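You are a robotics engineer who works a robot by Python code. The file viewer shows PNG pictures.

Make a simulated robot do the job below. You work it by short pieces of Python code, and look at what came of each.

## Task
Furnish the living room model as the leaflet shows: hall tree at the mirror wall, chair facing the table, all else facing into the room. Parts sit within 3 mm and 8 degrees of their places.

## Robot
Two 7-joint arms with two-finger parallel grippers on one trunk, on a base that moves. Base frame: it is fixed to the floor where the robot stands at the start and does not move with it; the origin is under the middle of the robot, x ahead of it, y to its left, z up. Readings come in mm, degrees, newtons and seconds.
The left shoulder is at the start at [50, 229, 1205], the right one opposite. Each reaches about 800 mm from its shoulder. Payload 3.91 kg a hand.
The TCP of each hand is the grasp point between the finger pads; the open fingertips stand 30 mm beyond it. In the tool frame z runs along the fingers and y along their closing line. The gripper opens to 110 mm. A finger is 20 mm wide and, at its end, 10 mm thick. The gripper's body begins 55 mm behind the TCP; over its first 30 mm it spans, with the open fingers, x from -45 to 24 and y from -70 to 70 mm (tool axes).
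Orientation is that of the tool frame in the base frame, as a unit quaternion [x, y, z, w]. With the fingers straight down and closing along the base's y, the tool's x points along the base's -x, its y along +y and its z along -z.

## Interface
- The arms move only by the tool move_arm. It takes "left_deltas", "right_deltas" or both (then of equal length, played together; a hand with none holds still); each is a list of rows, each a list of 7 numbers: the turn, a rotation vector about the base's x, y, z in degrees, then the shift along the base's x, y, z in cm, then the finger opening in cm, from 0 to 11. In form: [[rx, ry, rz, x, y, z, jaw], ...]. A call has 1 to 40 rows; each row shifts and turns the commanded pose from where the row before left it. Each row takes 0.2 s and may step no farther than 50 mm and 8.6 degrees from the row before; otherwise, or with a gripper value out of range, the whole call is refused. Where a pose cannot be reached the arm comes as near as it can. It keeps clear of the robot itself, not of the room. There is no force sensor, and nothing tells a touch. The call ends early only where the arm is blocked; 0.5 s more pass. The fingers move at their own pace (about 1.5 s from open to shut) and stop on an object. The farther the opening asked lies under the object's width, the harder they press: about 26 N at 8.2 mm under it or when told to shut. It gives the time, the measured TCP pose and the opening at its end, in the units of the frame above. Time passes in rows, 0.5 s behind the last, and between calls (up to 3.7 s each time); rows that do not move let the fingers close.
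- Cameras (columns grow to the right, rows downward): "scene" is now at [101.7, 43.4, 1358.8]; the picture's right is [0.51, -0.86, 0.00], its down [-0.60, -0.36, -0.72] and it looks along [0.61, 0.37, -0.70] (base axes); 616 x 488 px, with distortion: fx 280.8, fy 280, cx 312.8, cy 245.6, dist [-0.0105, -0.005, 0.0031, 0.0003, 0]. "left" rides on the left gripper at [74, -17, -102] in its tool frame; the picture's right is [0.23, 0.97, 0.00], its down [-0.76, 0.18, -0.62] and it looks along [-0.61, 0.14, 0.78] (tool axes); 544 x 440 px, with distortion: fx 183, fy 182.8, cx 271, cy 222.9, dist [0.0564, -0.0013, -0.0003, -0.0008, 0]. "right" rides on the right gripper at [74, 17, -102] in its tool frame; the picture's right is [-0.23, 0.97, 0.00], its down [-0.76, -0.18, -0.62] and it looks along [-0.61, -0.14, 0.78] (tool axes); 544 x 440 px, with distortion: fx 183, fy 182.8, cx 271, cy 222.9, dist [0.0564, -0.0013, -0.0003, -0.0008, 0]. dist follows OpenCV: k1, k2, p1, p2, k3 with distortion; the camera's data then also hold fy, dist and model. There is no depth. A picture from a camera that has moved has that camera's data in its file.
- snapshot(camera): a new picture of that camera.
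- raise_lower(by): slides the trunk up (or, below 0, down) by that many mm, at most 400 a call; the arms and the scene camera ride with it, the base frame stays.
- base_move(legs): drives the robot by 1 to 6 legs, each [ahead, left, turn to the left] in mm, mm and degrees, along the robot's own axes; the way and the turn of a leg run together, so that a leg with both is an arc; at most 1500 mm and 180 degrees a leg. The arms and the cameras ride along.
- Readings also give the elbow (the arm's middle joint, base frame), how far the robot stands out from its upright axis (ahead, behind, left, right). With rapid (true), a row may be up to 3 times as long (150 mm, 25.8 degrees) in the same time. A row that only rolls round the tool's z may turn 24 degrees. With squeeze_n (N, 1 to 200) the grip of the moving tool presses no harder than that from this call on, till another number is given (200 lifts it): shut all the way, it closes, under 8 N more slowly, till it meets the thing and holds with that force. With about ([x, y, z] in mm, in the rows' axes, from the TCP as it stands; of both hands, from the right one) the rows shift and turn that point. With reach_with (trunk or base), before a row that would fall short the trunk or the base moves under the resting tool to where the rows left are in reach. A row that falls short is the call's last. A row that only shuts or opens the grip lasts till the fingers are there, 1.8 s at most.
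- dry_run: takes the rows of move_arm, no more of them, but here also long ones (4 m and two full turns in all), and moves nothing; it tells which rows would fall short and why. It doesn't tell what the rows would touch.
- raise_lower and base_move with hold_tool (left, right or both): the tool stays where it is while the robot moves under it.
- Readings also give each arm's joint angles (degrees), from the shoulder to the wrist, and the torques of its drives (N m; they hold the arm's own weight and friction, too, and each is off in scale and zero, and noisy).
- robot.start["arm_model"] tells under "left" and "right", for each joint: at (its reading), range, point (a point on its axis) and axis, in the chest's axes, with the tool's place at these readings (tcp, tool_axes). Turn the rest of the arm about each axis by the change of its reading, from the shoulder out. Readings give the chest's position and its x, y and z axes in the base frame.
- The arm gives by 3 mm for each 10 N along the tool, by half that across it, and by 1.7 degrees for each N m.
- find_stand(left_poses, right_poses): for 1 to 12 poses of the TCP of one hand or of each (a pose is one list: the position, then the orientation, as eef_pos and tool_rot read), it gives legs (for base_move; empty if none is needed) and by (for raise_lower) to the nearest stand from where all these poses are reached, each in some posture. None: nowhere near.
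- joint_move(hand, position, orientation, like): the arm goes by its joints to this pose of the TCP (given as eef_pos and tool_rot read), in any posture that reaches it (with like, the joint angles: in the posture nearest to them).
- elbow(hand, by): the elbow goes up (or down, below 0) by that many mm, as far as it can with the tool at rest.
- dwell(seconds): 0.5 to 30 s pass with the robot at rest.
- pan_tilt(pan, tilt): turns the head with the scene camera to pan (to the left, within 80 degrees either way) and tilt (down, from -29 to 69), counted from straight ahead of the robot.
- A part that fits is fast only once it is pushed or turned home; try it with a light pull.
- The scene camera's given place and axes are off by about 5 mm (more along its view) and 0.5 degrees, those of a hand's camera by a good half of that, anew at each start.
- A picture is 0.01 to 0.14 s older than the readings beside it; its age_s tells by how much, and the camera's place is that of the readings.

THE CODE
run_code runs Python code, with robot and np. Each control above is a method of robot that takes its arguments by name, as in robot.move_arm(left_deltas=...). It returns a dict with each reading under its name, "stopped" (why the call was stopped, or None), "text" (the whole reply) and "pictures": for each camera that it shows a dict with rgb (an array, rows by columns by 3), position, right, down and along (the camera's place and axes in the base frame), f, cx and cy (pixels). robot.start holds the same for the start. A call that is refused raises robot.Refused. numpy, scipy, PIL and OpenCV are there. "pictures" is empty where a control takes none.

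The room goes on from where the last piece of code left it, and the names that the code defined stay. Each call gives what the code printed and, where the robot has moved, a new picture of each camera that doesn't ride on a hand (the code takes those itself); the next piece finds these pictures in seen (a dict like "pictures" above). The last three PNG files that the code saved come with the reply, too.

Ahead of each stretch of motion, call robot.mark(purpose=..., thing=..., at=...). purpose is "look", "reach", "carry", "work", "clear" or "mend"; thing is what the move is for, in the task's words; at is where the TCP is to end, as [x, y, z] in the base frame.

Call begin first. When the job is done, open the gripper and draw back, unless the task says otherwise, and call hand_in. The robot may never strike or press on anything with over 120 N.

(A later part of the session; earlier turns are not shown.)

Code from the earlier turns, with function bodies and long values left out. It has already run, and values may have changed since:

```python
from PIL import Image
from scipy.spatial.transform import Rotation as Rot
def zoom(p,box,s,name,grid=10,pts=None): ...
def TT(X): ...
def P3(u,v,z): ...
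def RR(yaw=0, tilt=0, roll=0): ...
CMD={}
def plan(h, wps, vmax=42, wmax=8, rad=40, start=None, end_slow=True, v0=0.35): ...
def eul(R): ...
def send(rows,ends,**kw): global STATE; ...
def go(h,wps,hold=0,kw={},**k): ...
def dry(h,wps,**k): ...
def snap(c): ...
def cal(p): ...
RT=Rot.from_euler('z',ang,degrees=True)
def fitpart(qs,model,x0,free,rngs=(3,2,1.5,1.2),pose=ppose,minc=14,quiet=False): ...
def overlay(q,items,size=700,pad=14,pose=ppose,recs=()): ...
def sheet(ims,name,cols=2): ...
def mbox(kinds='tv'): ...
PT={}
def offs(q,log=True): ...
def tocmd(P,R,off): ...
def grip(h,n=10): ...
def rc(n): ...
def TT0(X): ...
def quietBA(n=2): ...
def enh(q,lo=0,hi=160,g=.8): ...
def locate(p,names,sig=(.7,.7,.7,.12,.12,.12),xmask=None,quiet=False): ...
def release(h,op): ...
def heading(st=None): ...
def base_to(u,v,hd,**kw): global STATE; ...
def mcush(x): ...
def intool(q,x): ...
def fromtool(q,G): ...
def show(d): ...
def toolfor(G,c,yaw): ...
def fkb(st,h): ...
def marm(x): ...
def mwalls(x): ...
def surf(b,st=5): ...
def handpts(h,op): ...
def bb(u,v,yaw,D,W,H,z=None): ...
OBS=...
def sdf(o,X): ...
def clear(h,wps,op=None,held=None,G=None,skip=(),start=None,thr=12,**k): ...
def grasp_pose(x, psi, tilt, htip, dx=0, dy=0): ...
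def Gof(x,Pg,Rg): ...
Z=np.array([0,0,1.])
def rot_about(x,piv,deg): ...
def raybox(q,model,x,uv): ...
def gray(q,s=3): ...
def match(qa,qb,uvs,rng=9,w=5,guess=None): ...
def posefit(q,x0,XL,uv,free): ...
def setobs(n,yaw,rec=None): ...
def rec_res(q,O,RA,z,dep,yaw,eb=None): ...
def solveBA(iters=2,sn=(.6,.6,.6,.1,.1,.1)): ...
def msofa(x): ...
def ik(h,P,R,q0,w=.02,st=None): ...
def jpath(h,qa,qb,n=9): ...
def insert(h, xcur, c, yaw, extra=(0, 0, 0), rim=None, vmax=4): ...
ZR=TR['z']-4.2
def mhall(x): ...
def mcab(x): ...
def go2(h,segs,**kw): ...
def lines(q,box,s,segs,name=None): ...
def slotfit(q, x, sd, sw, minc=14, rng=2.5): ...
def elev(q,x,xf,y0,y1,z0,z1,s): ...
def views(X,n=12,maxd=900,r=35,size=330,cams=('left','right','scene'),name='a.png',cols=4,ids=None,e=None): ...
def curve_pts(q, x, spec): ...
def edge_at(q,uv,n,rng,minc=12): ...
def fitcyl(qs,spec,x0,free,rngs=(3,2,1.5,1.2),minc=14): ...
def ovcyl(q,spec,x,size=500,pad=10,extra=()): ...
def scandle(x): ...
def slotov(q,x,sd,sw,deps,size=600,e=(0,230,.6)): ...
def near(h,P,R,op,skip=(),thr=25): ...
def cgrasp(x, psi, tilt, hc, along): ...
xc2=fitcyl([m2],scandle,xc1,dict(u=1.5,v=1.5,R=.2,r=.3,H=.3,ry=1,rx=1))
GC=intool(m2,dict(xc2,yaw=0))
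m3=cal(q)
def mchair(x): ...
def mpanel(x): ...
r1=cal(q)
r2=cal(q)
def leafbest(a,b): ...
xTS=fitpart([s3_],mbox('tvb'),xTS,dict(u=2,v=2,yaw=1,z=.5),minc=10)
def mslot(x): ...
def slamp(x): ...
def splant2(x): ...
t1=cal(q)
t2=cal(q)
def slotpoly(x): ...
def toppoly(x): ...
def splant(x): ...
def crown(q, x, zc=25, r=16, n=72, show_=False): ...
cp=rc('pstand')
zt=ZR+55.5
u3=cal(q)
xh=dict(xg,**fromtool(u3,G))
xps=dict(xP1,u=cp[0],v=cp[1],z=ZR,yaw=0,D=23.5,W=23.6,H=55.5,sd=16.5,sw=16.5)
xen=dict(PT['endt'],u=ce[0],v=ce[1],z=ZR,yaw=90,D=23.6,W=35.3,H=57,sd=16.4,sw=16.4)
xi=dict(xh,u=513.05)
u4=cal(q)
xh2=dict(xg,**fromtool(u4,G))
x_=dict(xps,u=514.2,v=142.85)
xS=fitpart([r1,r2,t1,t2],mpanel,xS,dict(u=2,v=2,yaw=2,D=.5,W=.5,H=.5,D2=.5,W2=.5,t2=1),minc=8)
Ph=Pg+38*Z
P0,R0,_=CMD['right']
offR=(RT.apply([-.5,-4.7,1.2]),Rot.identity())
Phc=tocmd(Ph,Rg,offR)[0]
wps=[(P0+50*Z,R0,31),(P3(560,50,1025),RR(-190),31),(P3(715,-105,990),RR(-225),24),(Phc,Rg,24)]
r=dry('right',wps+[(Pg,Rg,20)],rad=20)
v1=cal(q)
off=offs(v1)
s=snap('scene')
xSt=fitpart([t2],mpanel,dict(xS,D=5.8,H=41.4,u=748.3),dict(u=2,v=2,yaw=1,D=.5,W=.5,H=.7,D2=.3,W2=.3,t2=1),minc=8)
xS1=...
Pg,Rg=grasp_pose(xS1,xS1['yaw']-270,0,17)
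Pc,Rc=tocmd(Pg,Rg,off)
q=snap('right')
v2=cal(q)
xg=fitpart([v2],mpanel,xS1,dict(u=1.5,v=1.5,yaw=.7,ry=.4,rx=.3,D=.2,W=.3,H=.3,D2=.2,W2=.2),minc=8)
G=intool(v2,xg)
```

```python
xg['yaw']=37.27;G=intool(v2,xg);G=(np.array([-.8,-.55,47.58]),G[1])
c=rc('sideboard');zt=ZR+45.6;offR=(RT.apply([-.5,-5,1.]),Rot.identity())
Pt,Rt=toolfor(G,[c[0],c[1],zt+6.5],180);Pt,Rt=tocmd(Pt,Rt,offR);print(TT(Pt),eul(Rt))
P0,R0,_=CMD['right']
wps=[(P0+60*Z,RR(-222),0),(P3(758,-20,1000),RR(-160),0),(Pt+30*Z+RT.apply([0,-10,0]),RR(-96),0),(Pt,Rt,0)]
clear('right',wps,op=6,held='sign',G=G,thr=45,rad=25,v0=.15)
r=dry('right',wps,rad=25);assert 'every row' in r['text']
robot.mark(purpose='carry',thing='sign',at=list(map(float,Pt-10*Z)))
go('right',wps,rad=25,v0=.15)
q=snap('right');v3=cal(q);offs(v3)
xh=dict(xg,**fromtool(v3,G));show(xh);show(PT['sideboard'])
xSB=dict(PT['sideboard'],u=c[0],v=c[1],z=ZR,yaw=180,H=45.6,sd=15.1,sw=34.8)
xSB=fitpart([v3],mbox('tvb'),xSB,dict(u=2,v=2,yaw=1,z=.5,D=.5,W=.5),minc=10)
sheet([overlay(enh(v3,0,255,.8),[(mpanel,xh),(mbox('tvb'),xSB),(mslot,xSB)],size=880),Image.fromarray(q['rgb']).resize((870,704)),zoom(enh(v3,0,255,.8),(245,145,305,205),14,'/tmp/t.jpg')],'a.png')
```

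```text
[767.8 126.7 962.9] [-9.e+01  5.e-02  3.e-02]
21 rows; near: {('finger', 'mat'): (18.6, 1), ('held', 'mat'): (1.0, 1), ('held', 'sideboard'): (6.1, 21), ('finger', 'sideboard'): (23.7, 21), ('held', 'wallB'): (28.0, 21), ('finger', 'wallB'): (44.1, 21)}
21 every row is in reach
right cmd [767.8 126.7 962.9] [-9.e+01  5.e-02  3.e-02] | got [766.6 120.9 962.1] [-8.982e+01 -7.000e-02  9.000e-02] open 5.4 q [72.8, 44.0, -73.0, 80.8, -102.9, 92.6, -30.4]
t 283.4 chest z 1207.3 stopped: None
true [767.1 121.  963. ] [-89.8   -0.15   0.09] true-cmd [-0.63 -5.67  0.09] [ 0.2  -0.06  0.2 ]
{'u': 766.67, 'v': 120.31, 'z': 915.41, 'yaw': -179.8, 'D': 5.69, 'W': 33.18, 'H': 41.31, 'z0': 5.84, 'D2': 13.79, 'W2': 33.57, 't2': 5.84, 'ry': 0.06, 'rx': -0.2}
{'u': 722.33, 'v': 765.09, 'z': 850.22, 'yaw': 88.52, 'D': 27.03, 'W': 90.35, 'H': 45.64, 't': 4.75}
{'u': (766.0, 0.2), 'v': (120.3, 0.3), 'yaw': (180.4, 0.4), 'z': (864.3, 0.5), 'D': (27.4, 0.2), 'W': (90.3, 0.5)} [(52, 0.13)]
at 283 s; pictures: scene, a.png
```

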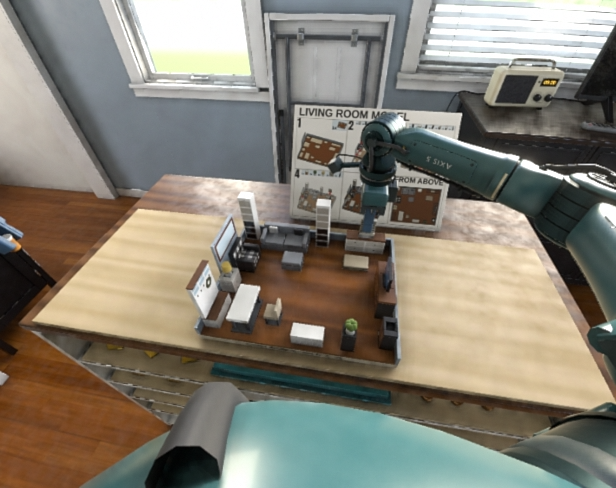

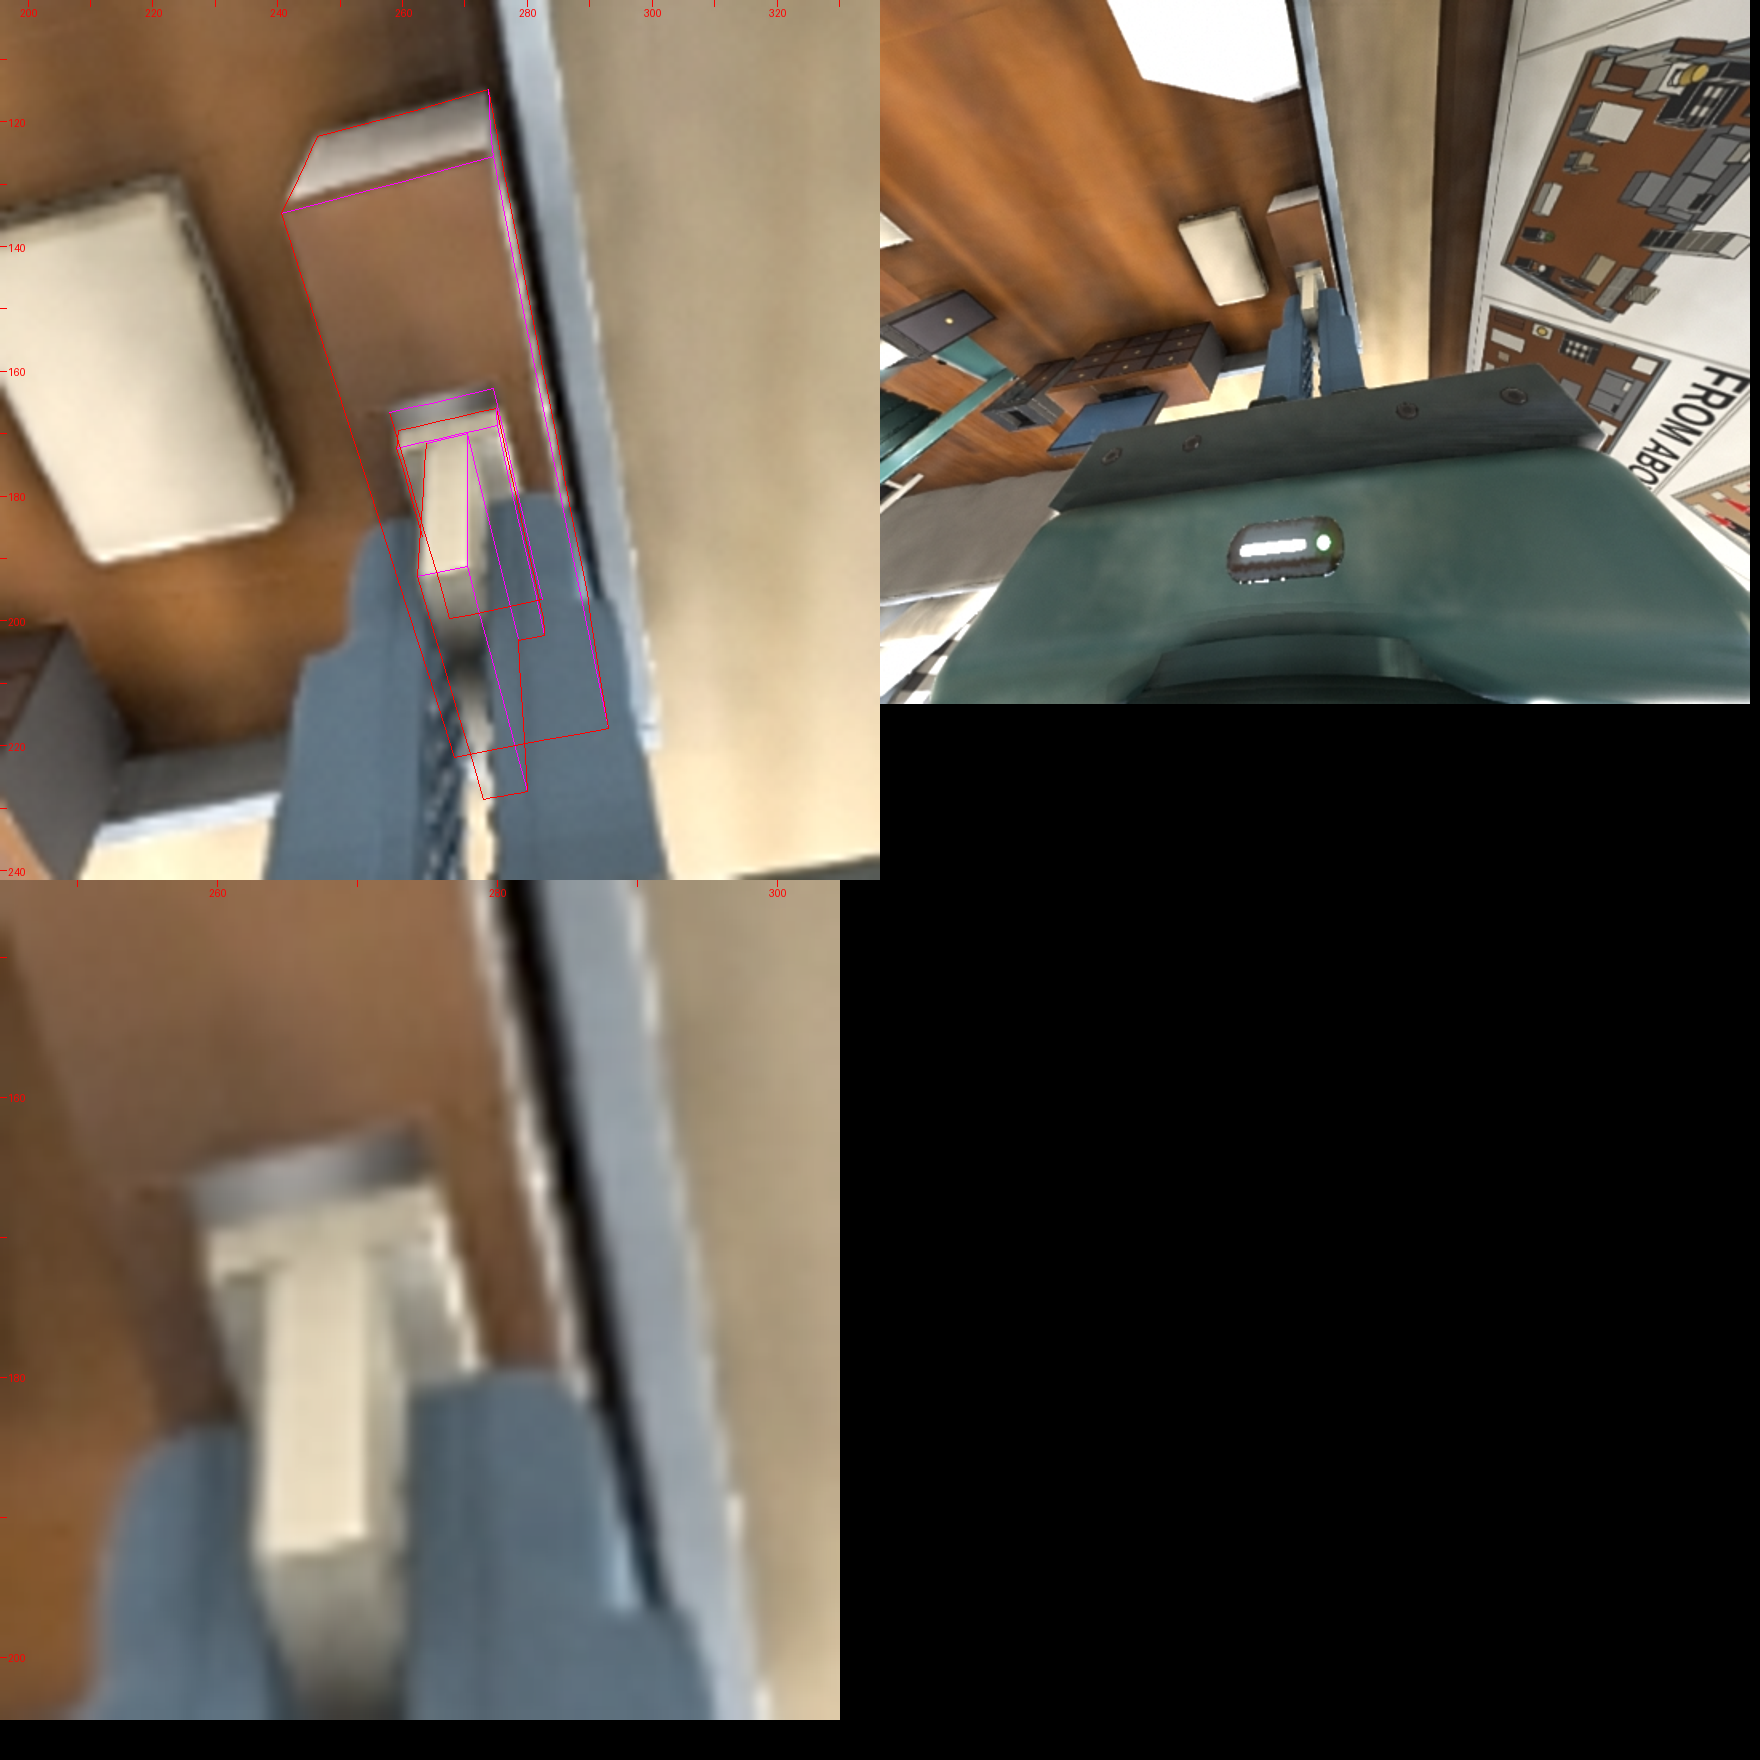

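```python
insert('right',xh,[766.1,120.5,zt-4],180.3,extra=(0,0,-.6),rim=7,vmax=3.5)
q=snap('right');v4=cal(q);offs(v4)
print(match(v3,v4,[(263,192),(270,191),(266,171)],rng=4,w=3).round(2))
xh2=dict(xg,**fromtool(v4,G));show(xh2)
xSB2=fitpart([v4],mbox('tvb'),xSB,dict(u=2,v=2,yaw=1,z=.5),minc=10)
sheet([overlay(enh(v4,0,255,.8),[(mpanel,xh2),(mslot,xSB2)],size=840),zoom(enh(v4,0,255,.8),(245,145,305,205),14,'/tmp/t.jpg')],'a.png')
```

```text
move [ -0.57   0.19 -10.19] yaw 0.1
right cmd [767.2 126.9 952.7] [-8.99e+01  5.00e-02  3.00e-02] | got [766.7 122.3 953.2] [-8.982e+01 -7.000e-02  9.000e-02] open 5.4 q [71.9, 43.8, -73.3, 80.4, -103.4, 91.5, -30.5]
t 284.8 chest z 1207.3 stopped: None
true [767.2 122.1 953.5] [-8.987e+01 -1.400e-01  8.000e-02] true-cmd [ 0.   -4.76  0.84] [ 0.19 -0.05  0.03]
[[ 0.    0.    0.99]
 [ 0.    0.    0.99]
 [-0.67  4.    0.88]]
{'u': 766.72, 'v': 121.41, 'z': 905.97, 'yaw': -179.87, 'D': 5.69, 'W': 33.18, 'H': 41.31, 'z0': 5.84, 'D2': 13.79, 'W2': 33.57, 't2': 5.84, 'ry': 0.05, 'rx': -0.19}
{'u': (766.4, 0.2), 'v': (120.8, 0.1), 'yaw': (180.5, 0.4), 'z': (864.2, 0.5)} [(51, 0.14)]
at 285 s; pictures: scene, a.png
```

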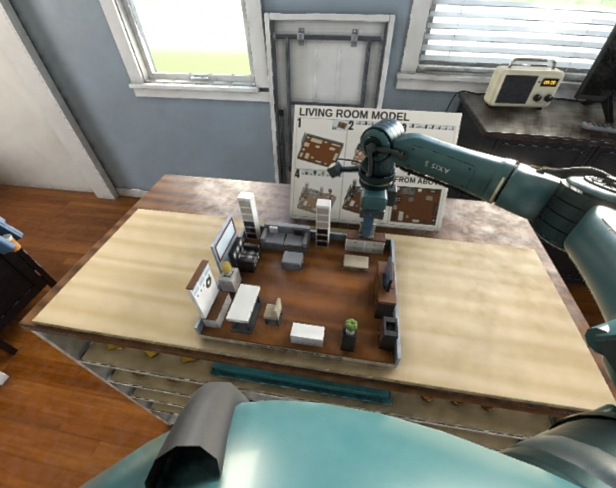

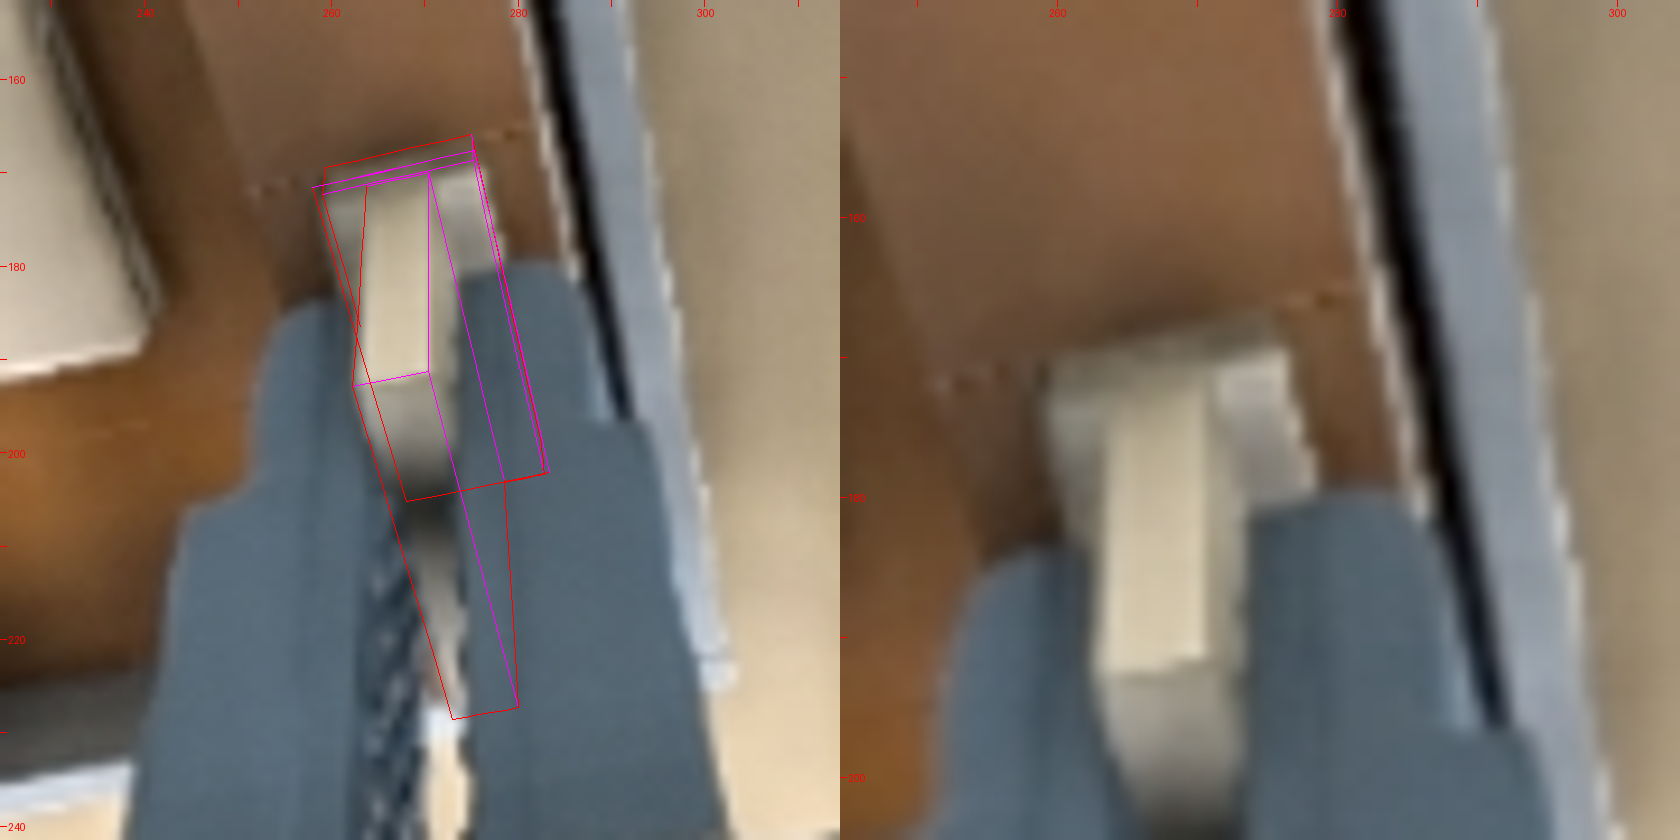

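```python
OBS['sign'].update(u=766.3,v=120.7,z=zt-4,yaw=180)
q=snap('left');w0=cal(q);offL=offs(w0)
xcw=dict(xc2,**fromtool(w0,GC));show(xcw)
sheet([ovcyl(w0,scandle,xcw,700,pad=16),zoom(m3,(235,160,305,230),10,'/tmp/t.jpg'),zoom(w0,(235,160,305,230),10,'/tmp/t.jpg')],'a.png',3)
OBS['candle']=bb(0,0,0,17.4,17.4,24.3,z=0)
ce=rc('endt');zt=ZR+57;offL=(RT.apply([0,0,0]),Rot.identity())
PR0,RR0,_=CMD['right'];PL0,RL0,_=CMD['left']
wr=[(PR0+55*Z,RR0,18),(P3(735,0,1050),RR0,60),(P3(620,-230,1085),RR(-80),80)]
for psi in(-65,-50,-80):
    Pt,Rt=toolfor(GC,[ce[0],ce[1],zt+6.5],psi+140);print(psi,TT(Pt),eul(Rt),near('left',Pt-10.5*Z,Rt,28,thr=30))
    wl=[(P3(520,400,1080),Rt,0),(P3(528,130,1030),Rt,0),(Pt+30*Z+RT.apply([0,6,0]),Rt,0),(Pt,Rt,0),(Pt-11*Z,Rt,0)]
    rr_,er=plan('right',wr,rad=22,v0=.25);rl,el=plan('left',wl,rad=35,v0=.2)
    n=max(len(rr_),len(rl));rr_+=[[0,0,0,0,0,0,8]]*(n-len(rr_));rl+=[[0,0,0,0,0,0,0]]*(n-len(rl))
    print(n,robot.dry_run(left_deltas=rl,right_deltas=rr_)['text'])
    print(ik('left',Pt,Rt,np.array([75,0,-80,90,95,-90,30.])))
```

```text
true [ 498.2  684.7 1090.5] [-64.7   20.01  -0.1 ] true-cmd [-0.63 -0.19  0.54] [-0.05  0.08  0.01]
{'u': 502.02, 'v': 678.27, 'z': 1050.65, 'yaw': 75.22, 'R': 8.6, 'r': 7.33, 'H': 24.06, 'ry': -0.29, 'rx': 0.29}
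-65 [528.8  80.8 967.6] [-6.493e+01  2.042e+01 -6.000e-02] {('finger', 'tvstand'): 19.3, ('finger', 'endt'): 4.3}
19 every row is in reach
(array([ 76.09332959, -10.60034079, -89.84414022,  90.98916651,
        72.40181629, -72.89684519,  11.59851407]), np.float64(0.003089321742259525))
-50 [527.2  79.5 967.6] [-49.93  20.42  -0.06] {('finger', 'tvstand'): 19.8, ('finger', 'endt'): 4.3}
19 every row is in reach
(array([ 76.14081303, -11.65337108, -90.69968214,  93.24123961,
        66.37298324, -75.11820243,  30.60398399]), np.float64(0.00398688355993219))
-80 [530.7  81.6 967.6] [-7.993e+01  2.042e+01 -6.000e-02] {('finger', 'tvstand'): 20.4, ('finger', 'endt'): 4.3}
19 every row is in reach
(array([ 75.474177  , -10.70258414, -88.47500687,  87.3159524 ,
        78.39450898, -73.27633848,  -8.07153359]), np.float64(0.005021317239784682))
at 285 s; pictures: scene
```

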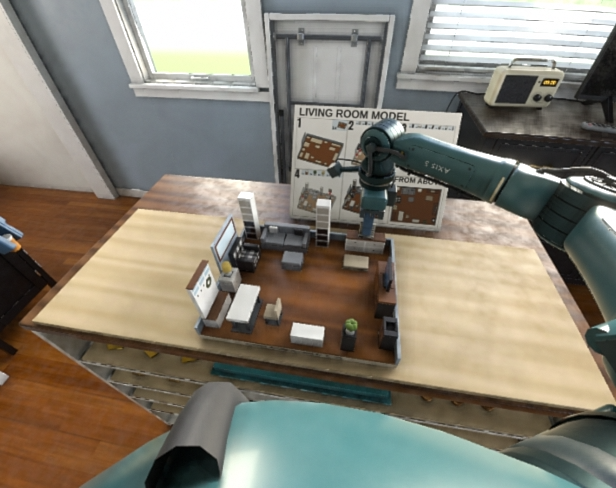

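```python
sheet([ovcyl(w0,scandle,xcw,600,pad=16),zoom(m3,(235,160,305,230),8.5,'/tmp/t.jpg'),zoom(w0,(235,160,305,230),8.5,'/tmp/t.jpg')],'b.png',3)
psi=-65
Pt,Rt=toolfor(GC,[ce[0],ce[1],zt+6.5],psi+140)
wl=[(P3(520,400,1080),Rt,0),(P3(528,130,1035),Rt,0),(Pt+30*Z+RT.apply([0,6,0]),Rt,0),(Pt,Rt,0)]
clear('left',wl,op=16,held='candle',G=GC,thr=50,rad=35,v0=.2)
clear('right',wr,start=[PR0,RR0,18],thr=40,rad=22,v0=.25)
```

```text
19 rows; near: {('held', 'hall'): (49.2, 9), ('held', 'plant'): (34.1, 17), ('finger', 'plant'): (41.9, 19), ('finger', 'tv'): (44.1, 18), ('held', 'endt'): (6.6, 19), ('finger', 'endt'): (14.8, 19), ('held', 'tvstand'): (33.9, 19), ('finger', 'tvstand'): (28.8, 19), ('held', 'pstand'): (47.4, 19), ('held', 'wallR'): (39.2, 19), ('finger', 'wallR'): (49.2, 19)}
14 rows; near: {('finger', 'wallB'): (37.1, 1), ('finger', 'sign'): (1.1, 2), ('finger', 'sideboard'): (16.7, 1)}
at 285 s; pictures: b.png
```

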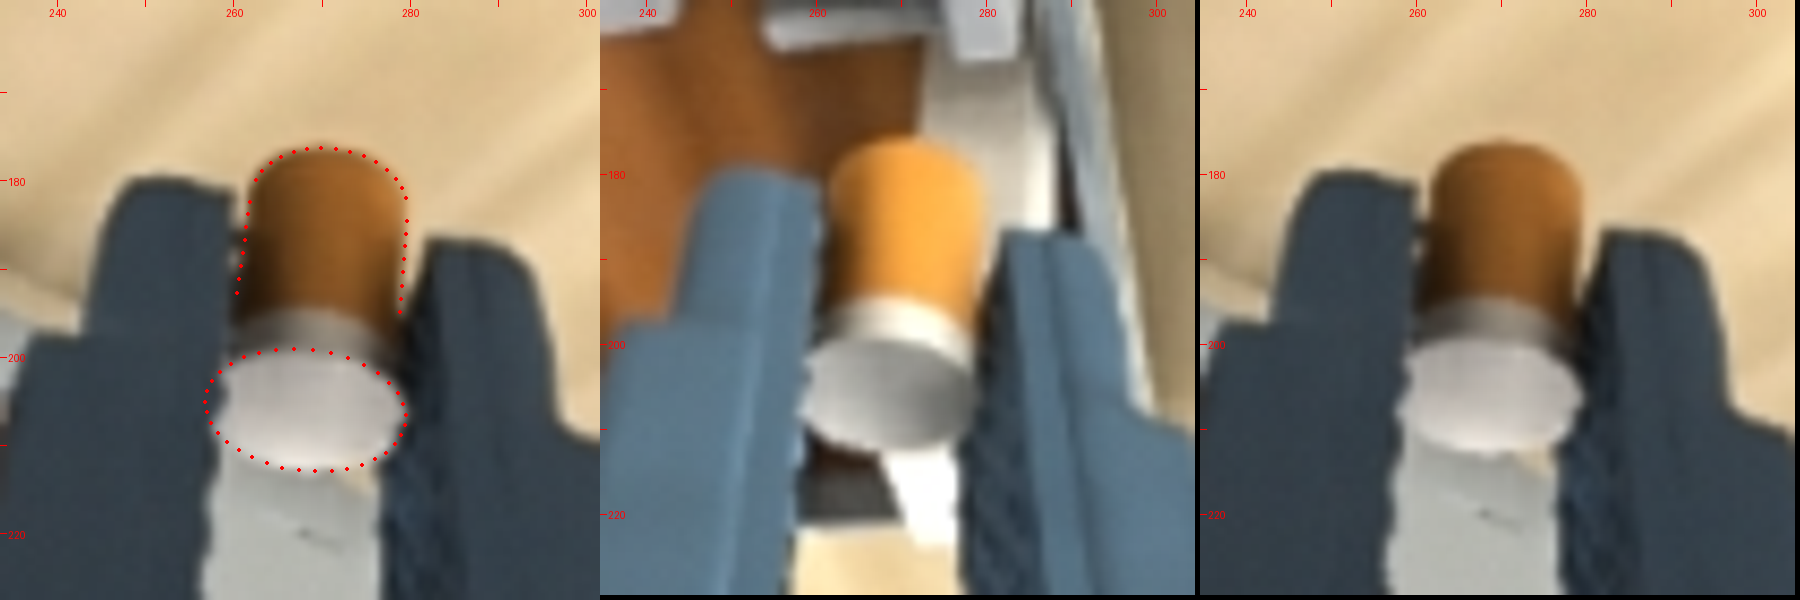

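```python
robot.mark(purpose='clear',thing='sign',at=list(map(float,wr[-1][0])))
release('right',18)
rr_,er=plan('right',wr,rad=22,v0=.25);rl,el=plan('left',wl,rad=35,v0=.2)
rl=[[0,0,0,0,0,0,0]]*3+rl
robot.mark(purpose='carry',thing='candle',at=list(map(float,Pt-10*Z)))
send({'left':rl,'right':rr_},{'left':el,'right':er})
q=snap('left');w1=cal(q);offs(w1)
xh=dict(xc2,**fromtool(w1,GC));show(xh)
xh1=fitcyl([w1],scandle,xh,dict(u=1,v=1,ry=1,rx=1),rngs=(2,1.5,1.2))
xen1=fitpart([w1],mbox('tvb'),xen,dict(u=2,v=2,yaw=1,z=.5),minc=8);print(ce)
sheet([ovcyl(enh(w1,0,200,.7),scandle,xh1,860,pad=30,extra=[slotpoly(xen1),toppoly(xen1)]),Image.fromarray(q['rgb']).resize((870,704))],'a.png')
```

```text
right cmd [767.2 126.9 952.7] [-8.99e+01  5.00e-02  3.00e-02] | got [766.7 122.4 953. ] [-8.982e+01 -7.000e-02  9.000e-02] open 18.3 q [71.9, 43.8, -73.3, 80.4, -103.4, 91.5, -30.5]
t 285.3 chest z 1207.2 stopped: None
left cmd [528.8  80.8 967.6] [-6.493e+01  2.042e+01 -6.000e-02] | got [528.2  82.4 967.4] [-64.64  20.25  -0.19] open 15.5 q [80.0, -10.4, -92.1, 91.4, 75.8, -70.1, 12.9]
right cmd [ 620. -230. 1085.] [-80.  -0.   0.] | got [ 620.3 -236.1 1084.6] [-8.012e+01 -2.500e-01 -3.000e-02] open 80.1 q [78.5, 112.1, -68.6, 111.7, -81.7, 98.3, -73.8]
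t 290.2 chest z 1202.6 stopped: None
true [528.2  81.9 967.9] [-64.68  20.27  -0.12] true-cmd [-0.53  1.15  0.38] [0.1  0.11 0.23]
{'u': 532.18, 'v': 75.33, 'z': 928.08, 'yaw': 75.23, 'R': 8.6, 'r': 7.33, 'H': 24.06, 'ry': -0.07, 'rx': 0.14}
{'u': (531.8, 0.3), 'v': (75.6, 0.3), 'ry': (0.2, 0.8), 'rx': (0.6, 0.7)} [(28, 0.21)]
{'u': (532.9, 0.2), 'v': (72.7, 0.3), 'yaw': (90.1, 0.6), 'z': (864.0, 0.4)} [(84, 0.19)]
[532.76343762  74.09742394 864.13617642]
at 290 s; pictures: scene, a.png
```

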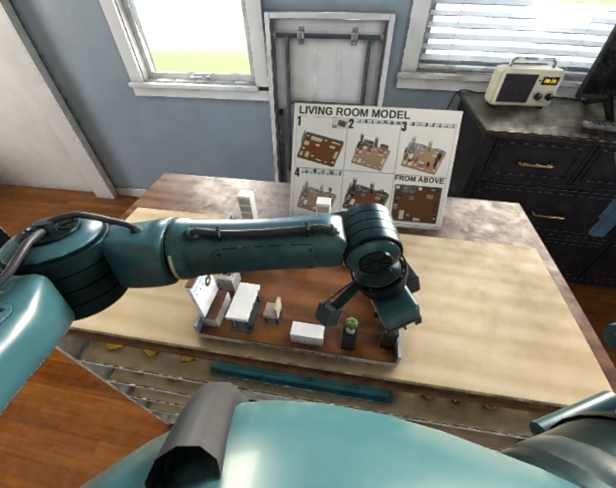

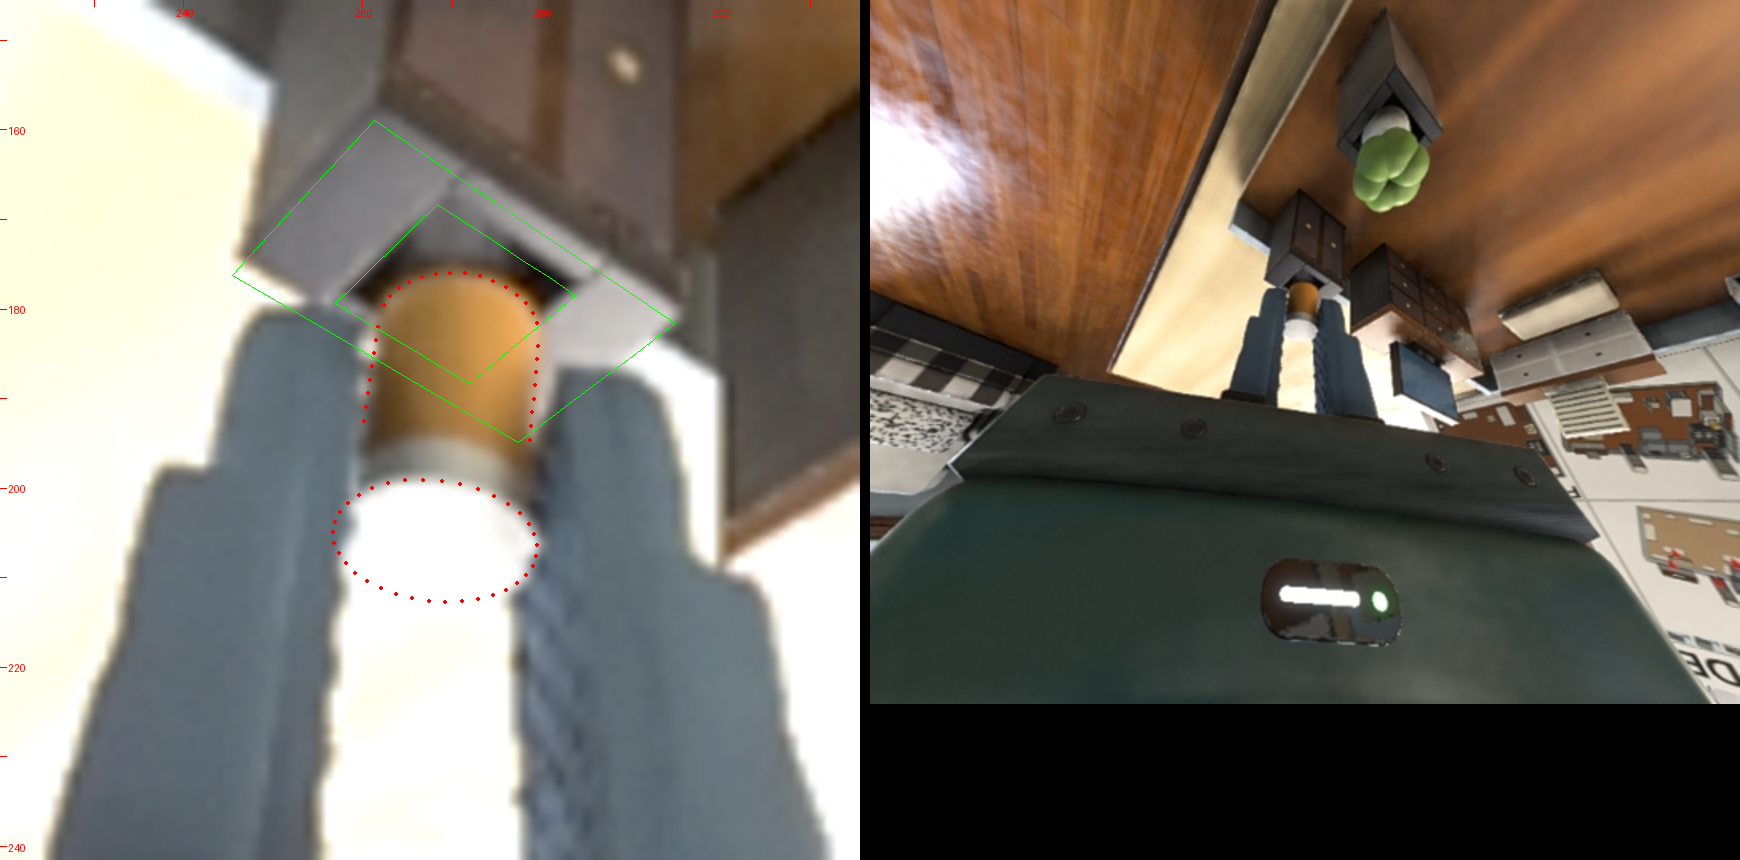

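```python
w1e=enh(w1,0,200,.7)
xa_=fitpart([w1e],mbox('TV'),dict(xen,v=74.5),dict(u=1.5,v=1.5,yaw=.7,z=.3),minc=8,rngs=(2,1.5,1.2))
xb_=fitpart([w1e],mbox('TVb'),dict(xen,v=74.5),dict(u=1.5,v=1.5,yaw=.7,z=2),minc=8,rngs=(2,1.5,1.2))
xx=fitpart([w1e],mbox('Tvb'),xps,dict(u=1.5,v=1.5,yaw=.7,z=2),minc=8,rngs=(2.5,1.5,1.2));print(cp)
xx2=fitpart([w1e],mbox('Tvb'),dict(xTS,u=626.6,v=79.2,yaw=90,z=ZR),dict(u=1.5,v=1.5,yaw=.7,z=2),minc=8,rngs=(2.5,1.5,1.2))
slotfit(w1e,xa_,16.4,16.4,minc=8,rng=2)
sheet([ovcyl(w1e,scandle,xh1,860,pad=30,extra=[slotpoly(xa_),toppoly(xa_)]),overlay(w1e,[(mbox('Tvb'),xx)],size=860)],'a.png')
```

```text
{'u': (532.3, 0.2), 'v': (74.4, 0.2), 'yaw': (90.6, 0.3), 'z': (864.2, 0.3)} [(113, 0.19)]
{'u': (533.9, 0.2), 'v': (70.9, 0.4), 'yaw': (90.1, 0.3), 'z': (859.8, 0.5)} [(144, 0.27)]
{'u': (513.8, 0.1), 'v': (143.1, 0.1), 'yaw': (0.2, 0.3), 'z': (864.4, 0.5)} [(157, 0.27)]
[513.26905565 143.06384771 864.13617642]
{'u': (626.4, 0.5), 'v': (79.7, 0.4), 'yaw': (90.1, 0.2), 'z': (863.4, 0.5)} [(115, 0.28)]
{'y-': (-8.1, 5), 'x+': (8.3, 11), 'y+': (7.8, 9), 'x-': (-8.15, 6)}
at 290 s; pictures: a.png
```

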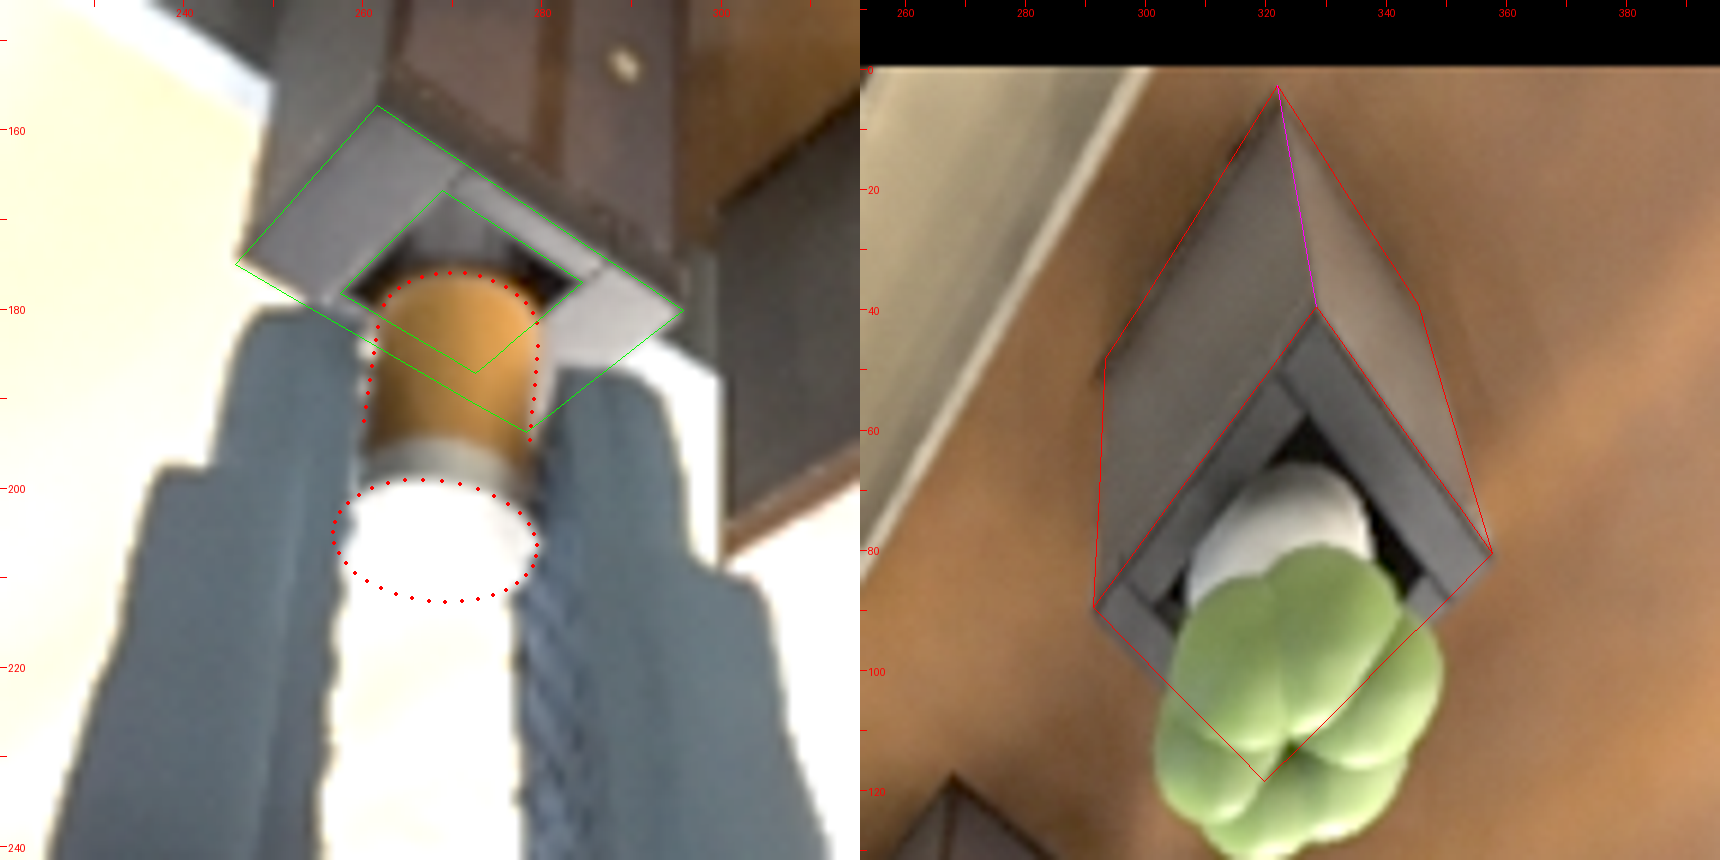

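```python
xi=dict(xh,u=531.9,v=75.55)
insert('left',xi,[532.45,74.4,zt-4],xi['yaw'],extra=(0,0,-.5),rim=7,vmax=3.5)
q=snap('left');w2=cal(q);offs(w2)
xh2=dict(xc2,**fromtool(w2,GC));show(xh2)
w2e=enh(w2,0,200,.7)
xa2=fitpart([w2e],mbox('TV'),xa_,dict(u=1.5,v=1.5,yaw=.7,z=.3),minc=8,rngs=(2,1.5,1.2))
sheet([ovcyl(w2e,scandle,xh2,860,pad=24,extra=[slotpoly(xa2),toppoly(xa2)]),zoom(enh(w2,0,255,.8),(240,160,300,220),14,'/tmp/t.jpg')],'a.png')
```

```text
move [  0.55  -1.15 -11.36] yaw 0.0
left cmd [529.3  79.6 956.2] [-6.493e+01  2.042e+01 -6.000e-02] | got [528.5  79.9 957. ] [-64.65  20.35  -0.14] open 15.5 q [78.8, -10.8, -93.3, 90.5, 74.8, -69.1, 12.7]
t 291.7 chest z 1202.6 stopped: None
true [528.8  80.4 956.7] [-64.62  20.36  -0.2 ] true-cmd [-0.5   0.73  0.53] [0.   0.14 0.27]
{'u': 532.74, 'v': 73.69, 'z': 916.87, 'yaw': 75.27, 'R': 8.6, 'r': 7.33, 'H': 24.06, 'ry': 0.04, 'rx': 0.14}
{'u': (532.3, 0.2), 'v': (74.2, 0.3), 'yaw': (90.7, 0.3), 'z': (864.2, 0.3)} [(110, 0.37)]
at 292 s; pictures: scene, a.png
```

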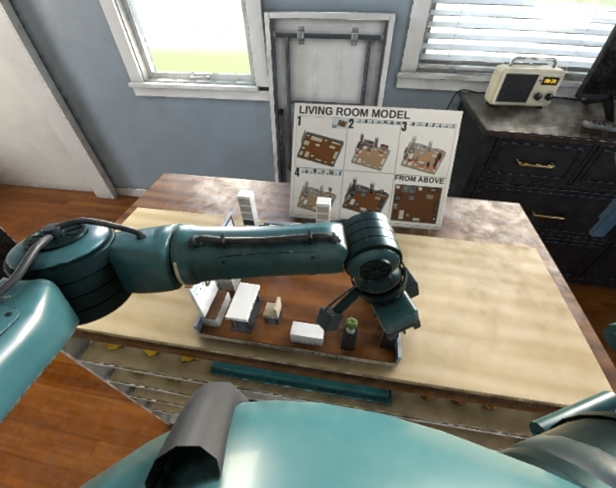

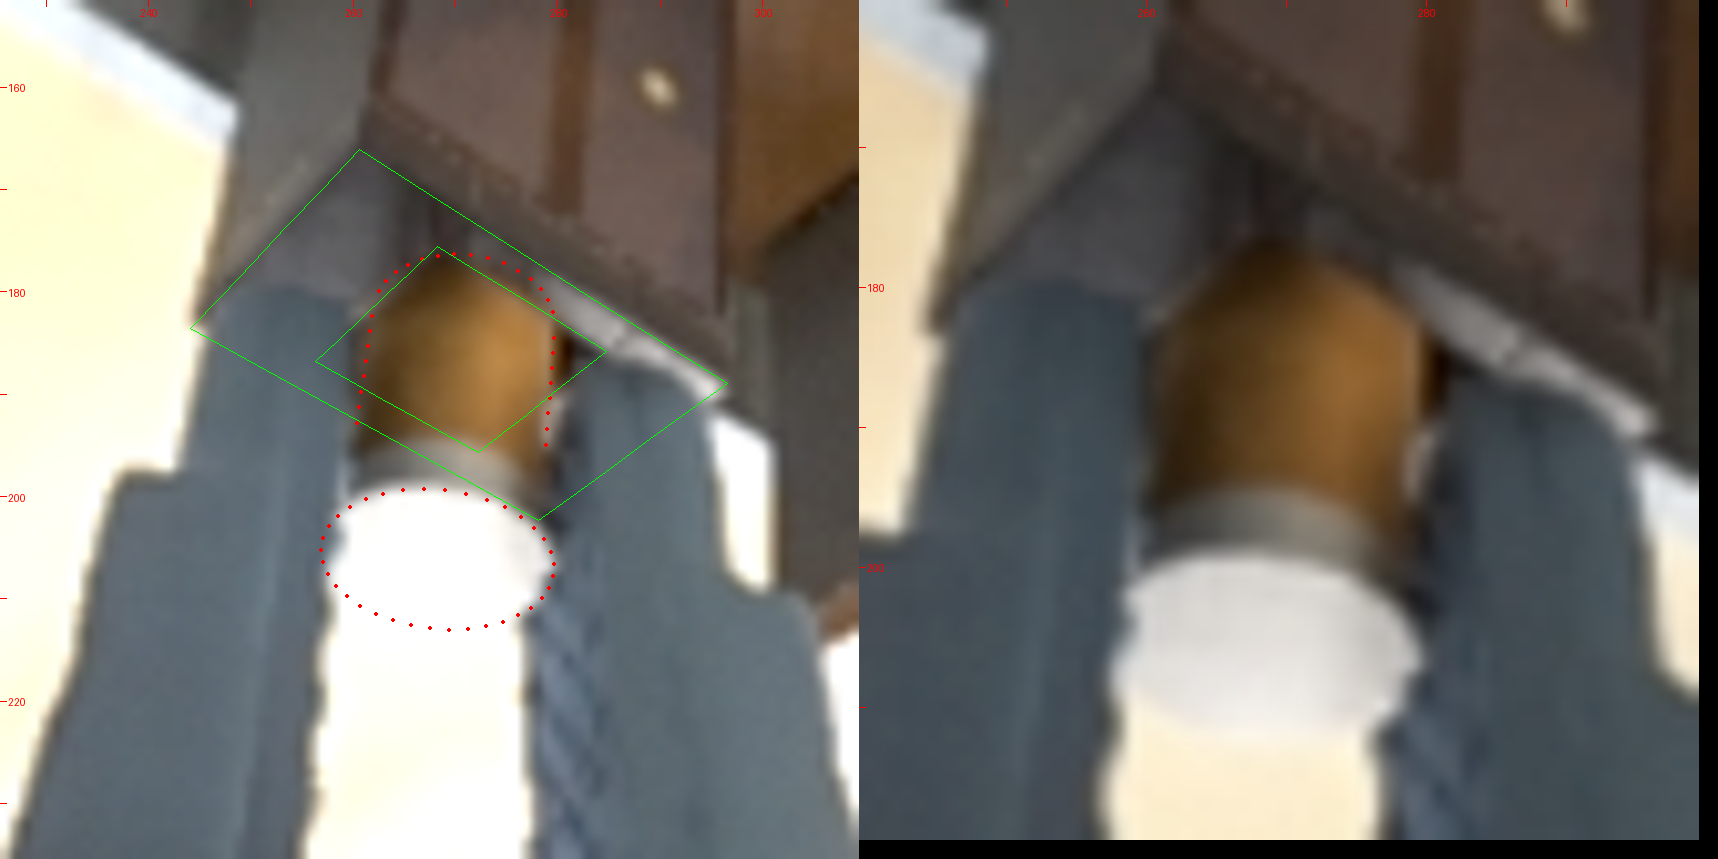

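```python
import inspect
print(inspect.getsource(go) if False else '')
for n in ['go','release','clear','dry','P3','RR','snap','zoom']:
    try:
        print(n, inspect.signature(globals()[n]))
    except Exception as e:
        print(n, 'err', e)
P0,R0,j0=CMD['left']
print(P0, TT(P0), j0, R0.as_matrix().round(3))
print({k:{kk:(round(vv,1) if isinstance(vv,float) else vv) for kk,vv in v.items() if kk in ('u','v','z','h')} for k,v in OBS.items()})
```

```text
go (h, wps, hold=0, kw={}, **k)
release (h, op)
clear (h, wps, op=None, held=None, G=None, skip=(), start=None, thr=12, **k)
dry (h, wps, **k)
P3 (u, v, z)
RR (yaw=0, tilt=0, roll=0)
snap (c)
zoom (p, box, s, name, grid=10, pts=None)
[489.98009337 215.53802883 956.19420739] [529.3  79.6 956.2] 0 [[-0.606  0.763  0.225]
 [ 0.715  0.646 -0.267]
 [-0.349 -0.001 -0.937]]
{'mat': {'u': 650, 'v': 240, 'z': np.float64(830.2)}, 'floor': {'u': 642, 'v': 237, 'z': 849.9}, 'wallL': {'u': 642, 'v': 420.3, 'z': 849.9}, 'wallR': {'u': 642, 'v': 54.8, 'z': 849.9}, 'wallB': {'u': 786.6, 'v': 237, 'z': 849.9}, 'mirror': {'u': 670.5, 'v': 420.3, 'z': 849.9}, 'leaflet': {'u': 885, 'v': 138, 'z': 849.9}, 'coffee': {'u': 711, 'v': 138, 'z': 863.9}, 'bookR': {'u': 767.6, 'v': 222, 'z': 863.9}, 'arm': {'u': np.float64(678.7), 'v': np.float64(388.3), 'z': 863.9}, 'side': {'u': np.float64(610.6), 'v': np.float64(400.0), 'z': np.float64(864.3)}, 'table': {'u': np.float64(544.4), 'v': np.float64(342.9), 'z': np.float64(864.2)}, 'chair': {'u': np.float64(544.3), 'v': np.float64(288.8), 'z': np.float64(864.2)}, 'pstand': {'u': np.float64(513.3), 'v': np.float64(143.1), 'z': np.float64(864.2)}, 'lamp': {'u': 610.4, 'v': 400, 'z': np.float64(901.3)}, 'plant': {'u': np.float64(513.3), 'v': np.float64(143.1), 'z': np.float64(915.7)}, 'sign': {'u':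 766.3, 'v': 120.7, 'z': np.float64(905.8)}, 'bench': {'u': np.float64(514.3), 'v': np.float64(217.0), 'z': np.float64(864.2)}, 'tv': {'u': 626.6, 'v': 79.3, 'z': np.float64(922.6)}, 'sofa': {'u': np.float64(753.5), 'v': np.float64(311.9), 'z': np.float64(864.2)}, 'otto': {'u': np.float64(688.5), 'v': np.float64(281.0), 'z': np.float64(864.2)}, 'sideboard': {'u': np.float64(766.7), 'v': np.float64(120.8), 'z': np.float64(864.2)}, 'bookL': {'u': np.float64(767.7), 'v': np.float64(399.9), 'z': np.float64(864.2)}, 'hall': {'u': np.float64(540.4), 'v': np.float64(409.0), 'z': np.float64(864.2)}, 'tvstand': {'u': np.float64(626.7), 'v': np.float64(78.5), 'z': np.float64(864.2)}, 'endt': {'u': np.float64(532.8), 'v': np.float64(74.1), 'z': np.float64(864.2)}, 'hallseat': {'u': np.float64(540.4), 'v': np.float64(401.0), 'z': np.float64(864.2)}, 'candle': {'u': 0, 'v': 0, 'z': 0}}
at 292 s; pictures: none, as the robot has not moved
```

```python
OBS['candle'].update(u=532.5,v=74.3,z=917.2)
print(OBS['candle'])
P0,R0,j0=CMD['left']
Pa=P0-R0.apply([0,0,55])
Pb=Pa+np.array([0,0,75.])
print(TT(Pa),TT(Pb))
Pc=P3(520,400,1085); Pd=P3(500,660,1090)
print(Pc,Pd)
wps=[(Pa,R0,28),(Pb,R0,45)]
print(clear('left',wps,start=[P0,R0,28],thr=12))
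print(dry('left',wps))
p=snap('left'); 
from PIL import Image
Image.fromarray(p['rgb']).resize((1088,880),Image.LANCZOS).save('l0.png')
p=snap('scene'); Image.fromarray(p['rgb']).resize((1232,976),Image.LANCZOS).save('s0.png')
```

```text
{'u': 532.5, 'v': 74.3, 'yaw': 0, 'D': 17.4, 'W': 17.4, 'H': 24.3, 'z': 917.2}
[ 521.3   97.  1007.7] [ 521.3   97.  1082.7]
[ 397.04367563  522.26077743 1085.        ] [ 309.62626092  767.93982743 1090.        ]
6 rows; near: {('finger', 'endt'): (7.2, 1), ('finger', 'candle'): (1.8, 1)}
[array([ 477.62920466,  230.21891127, 1082.73959748]), Rotation.from_matrix(array([[-0.60559882,  0.76342789,  0.22456161],
                            [ 0.71524415,  0.64589224, -0.26692514],
                            [-0.3488207 , -0.00103317, -0.93718891]])), 45]
6 every row is in reach
{'stopped': None, 'text': 'every row is in reach', 'every row is in reach': '', 'pictures': {}}
at 292 s; pictures: scene, l0.png, s0.png
```

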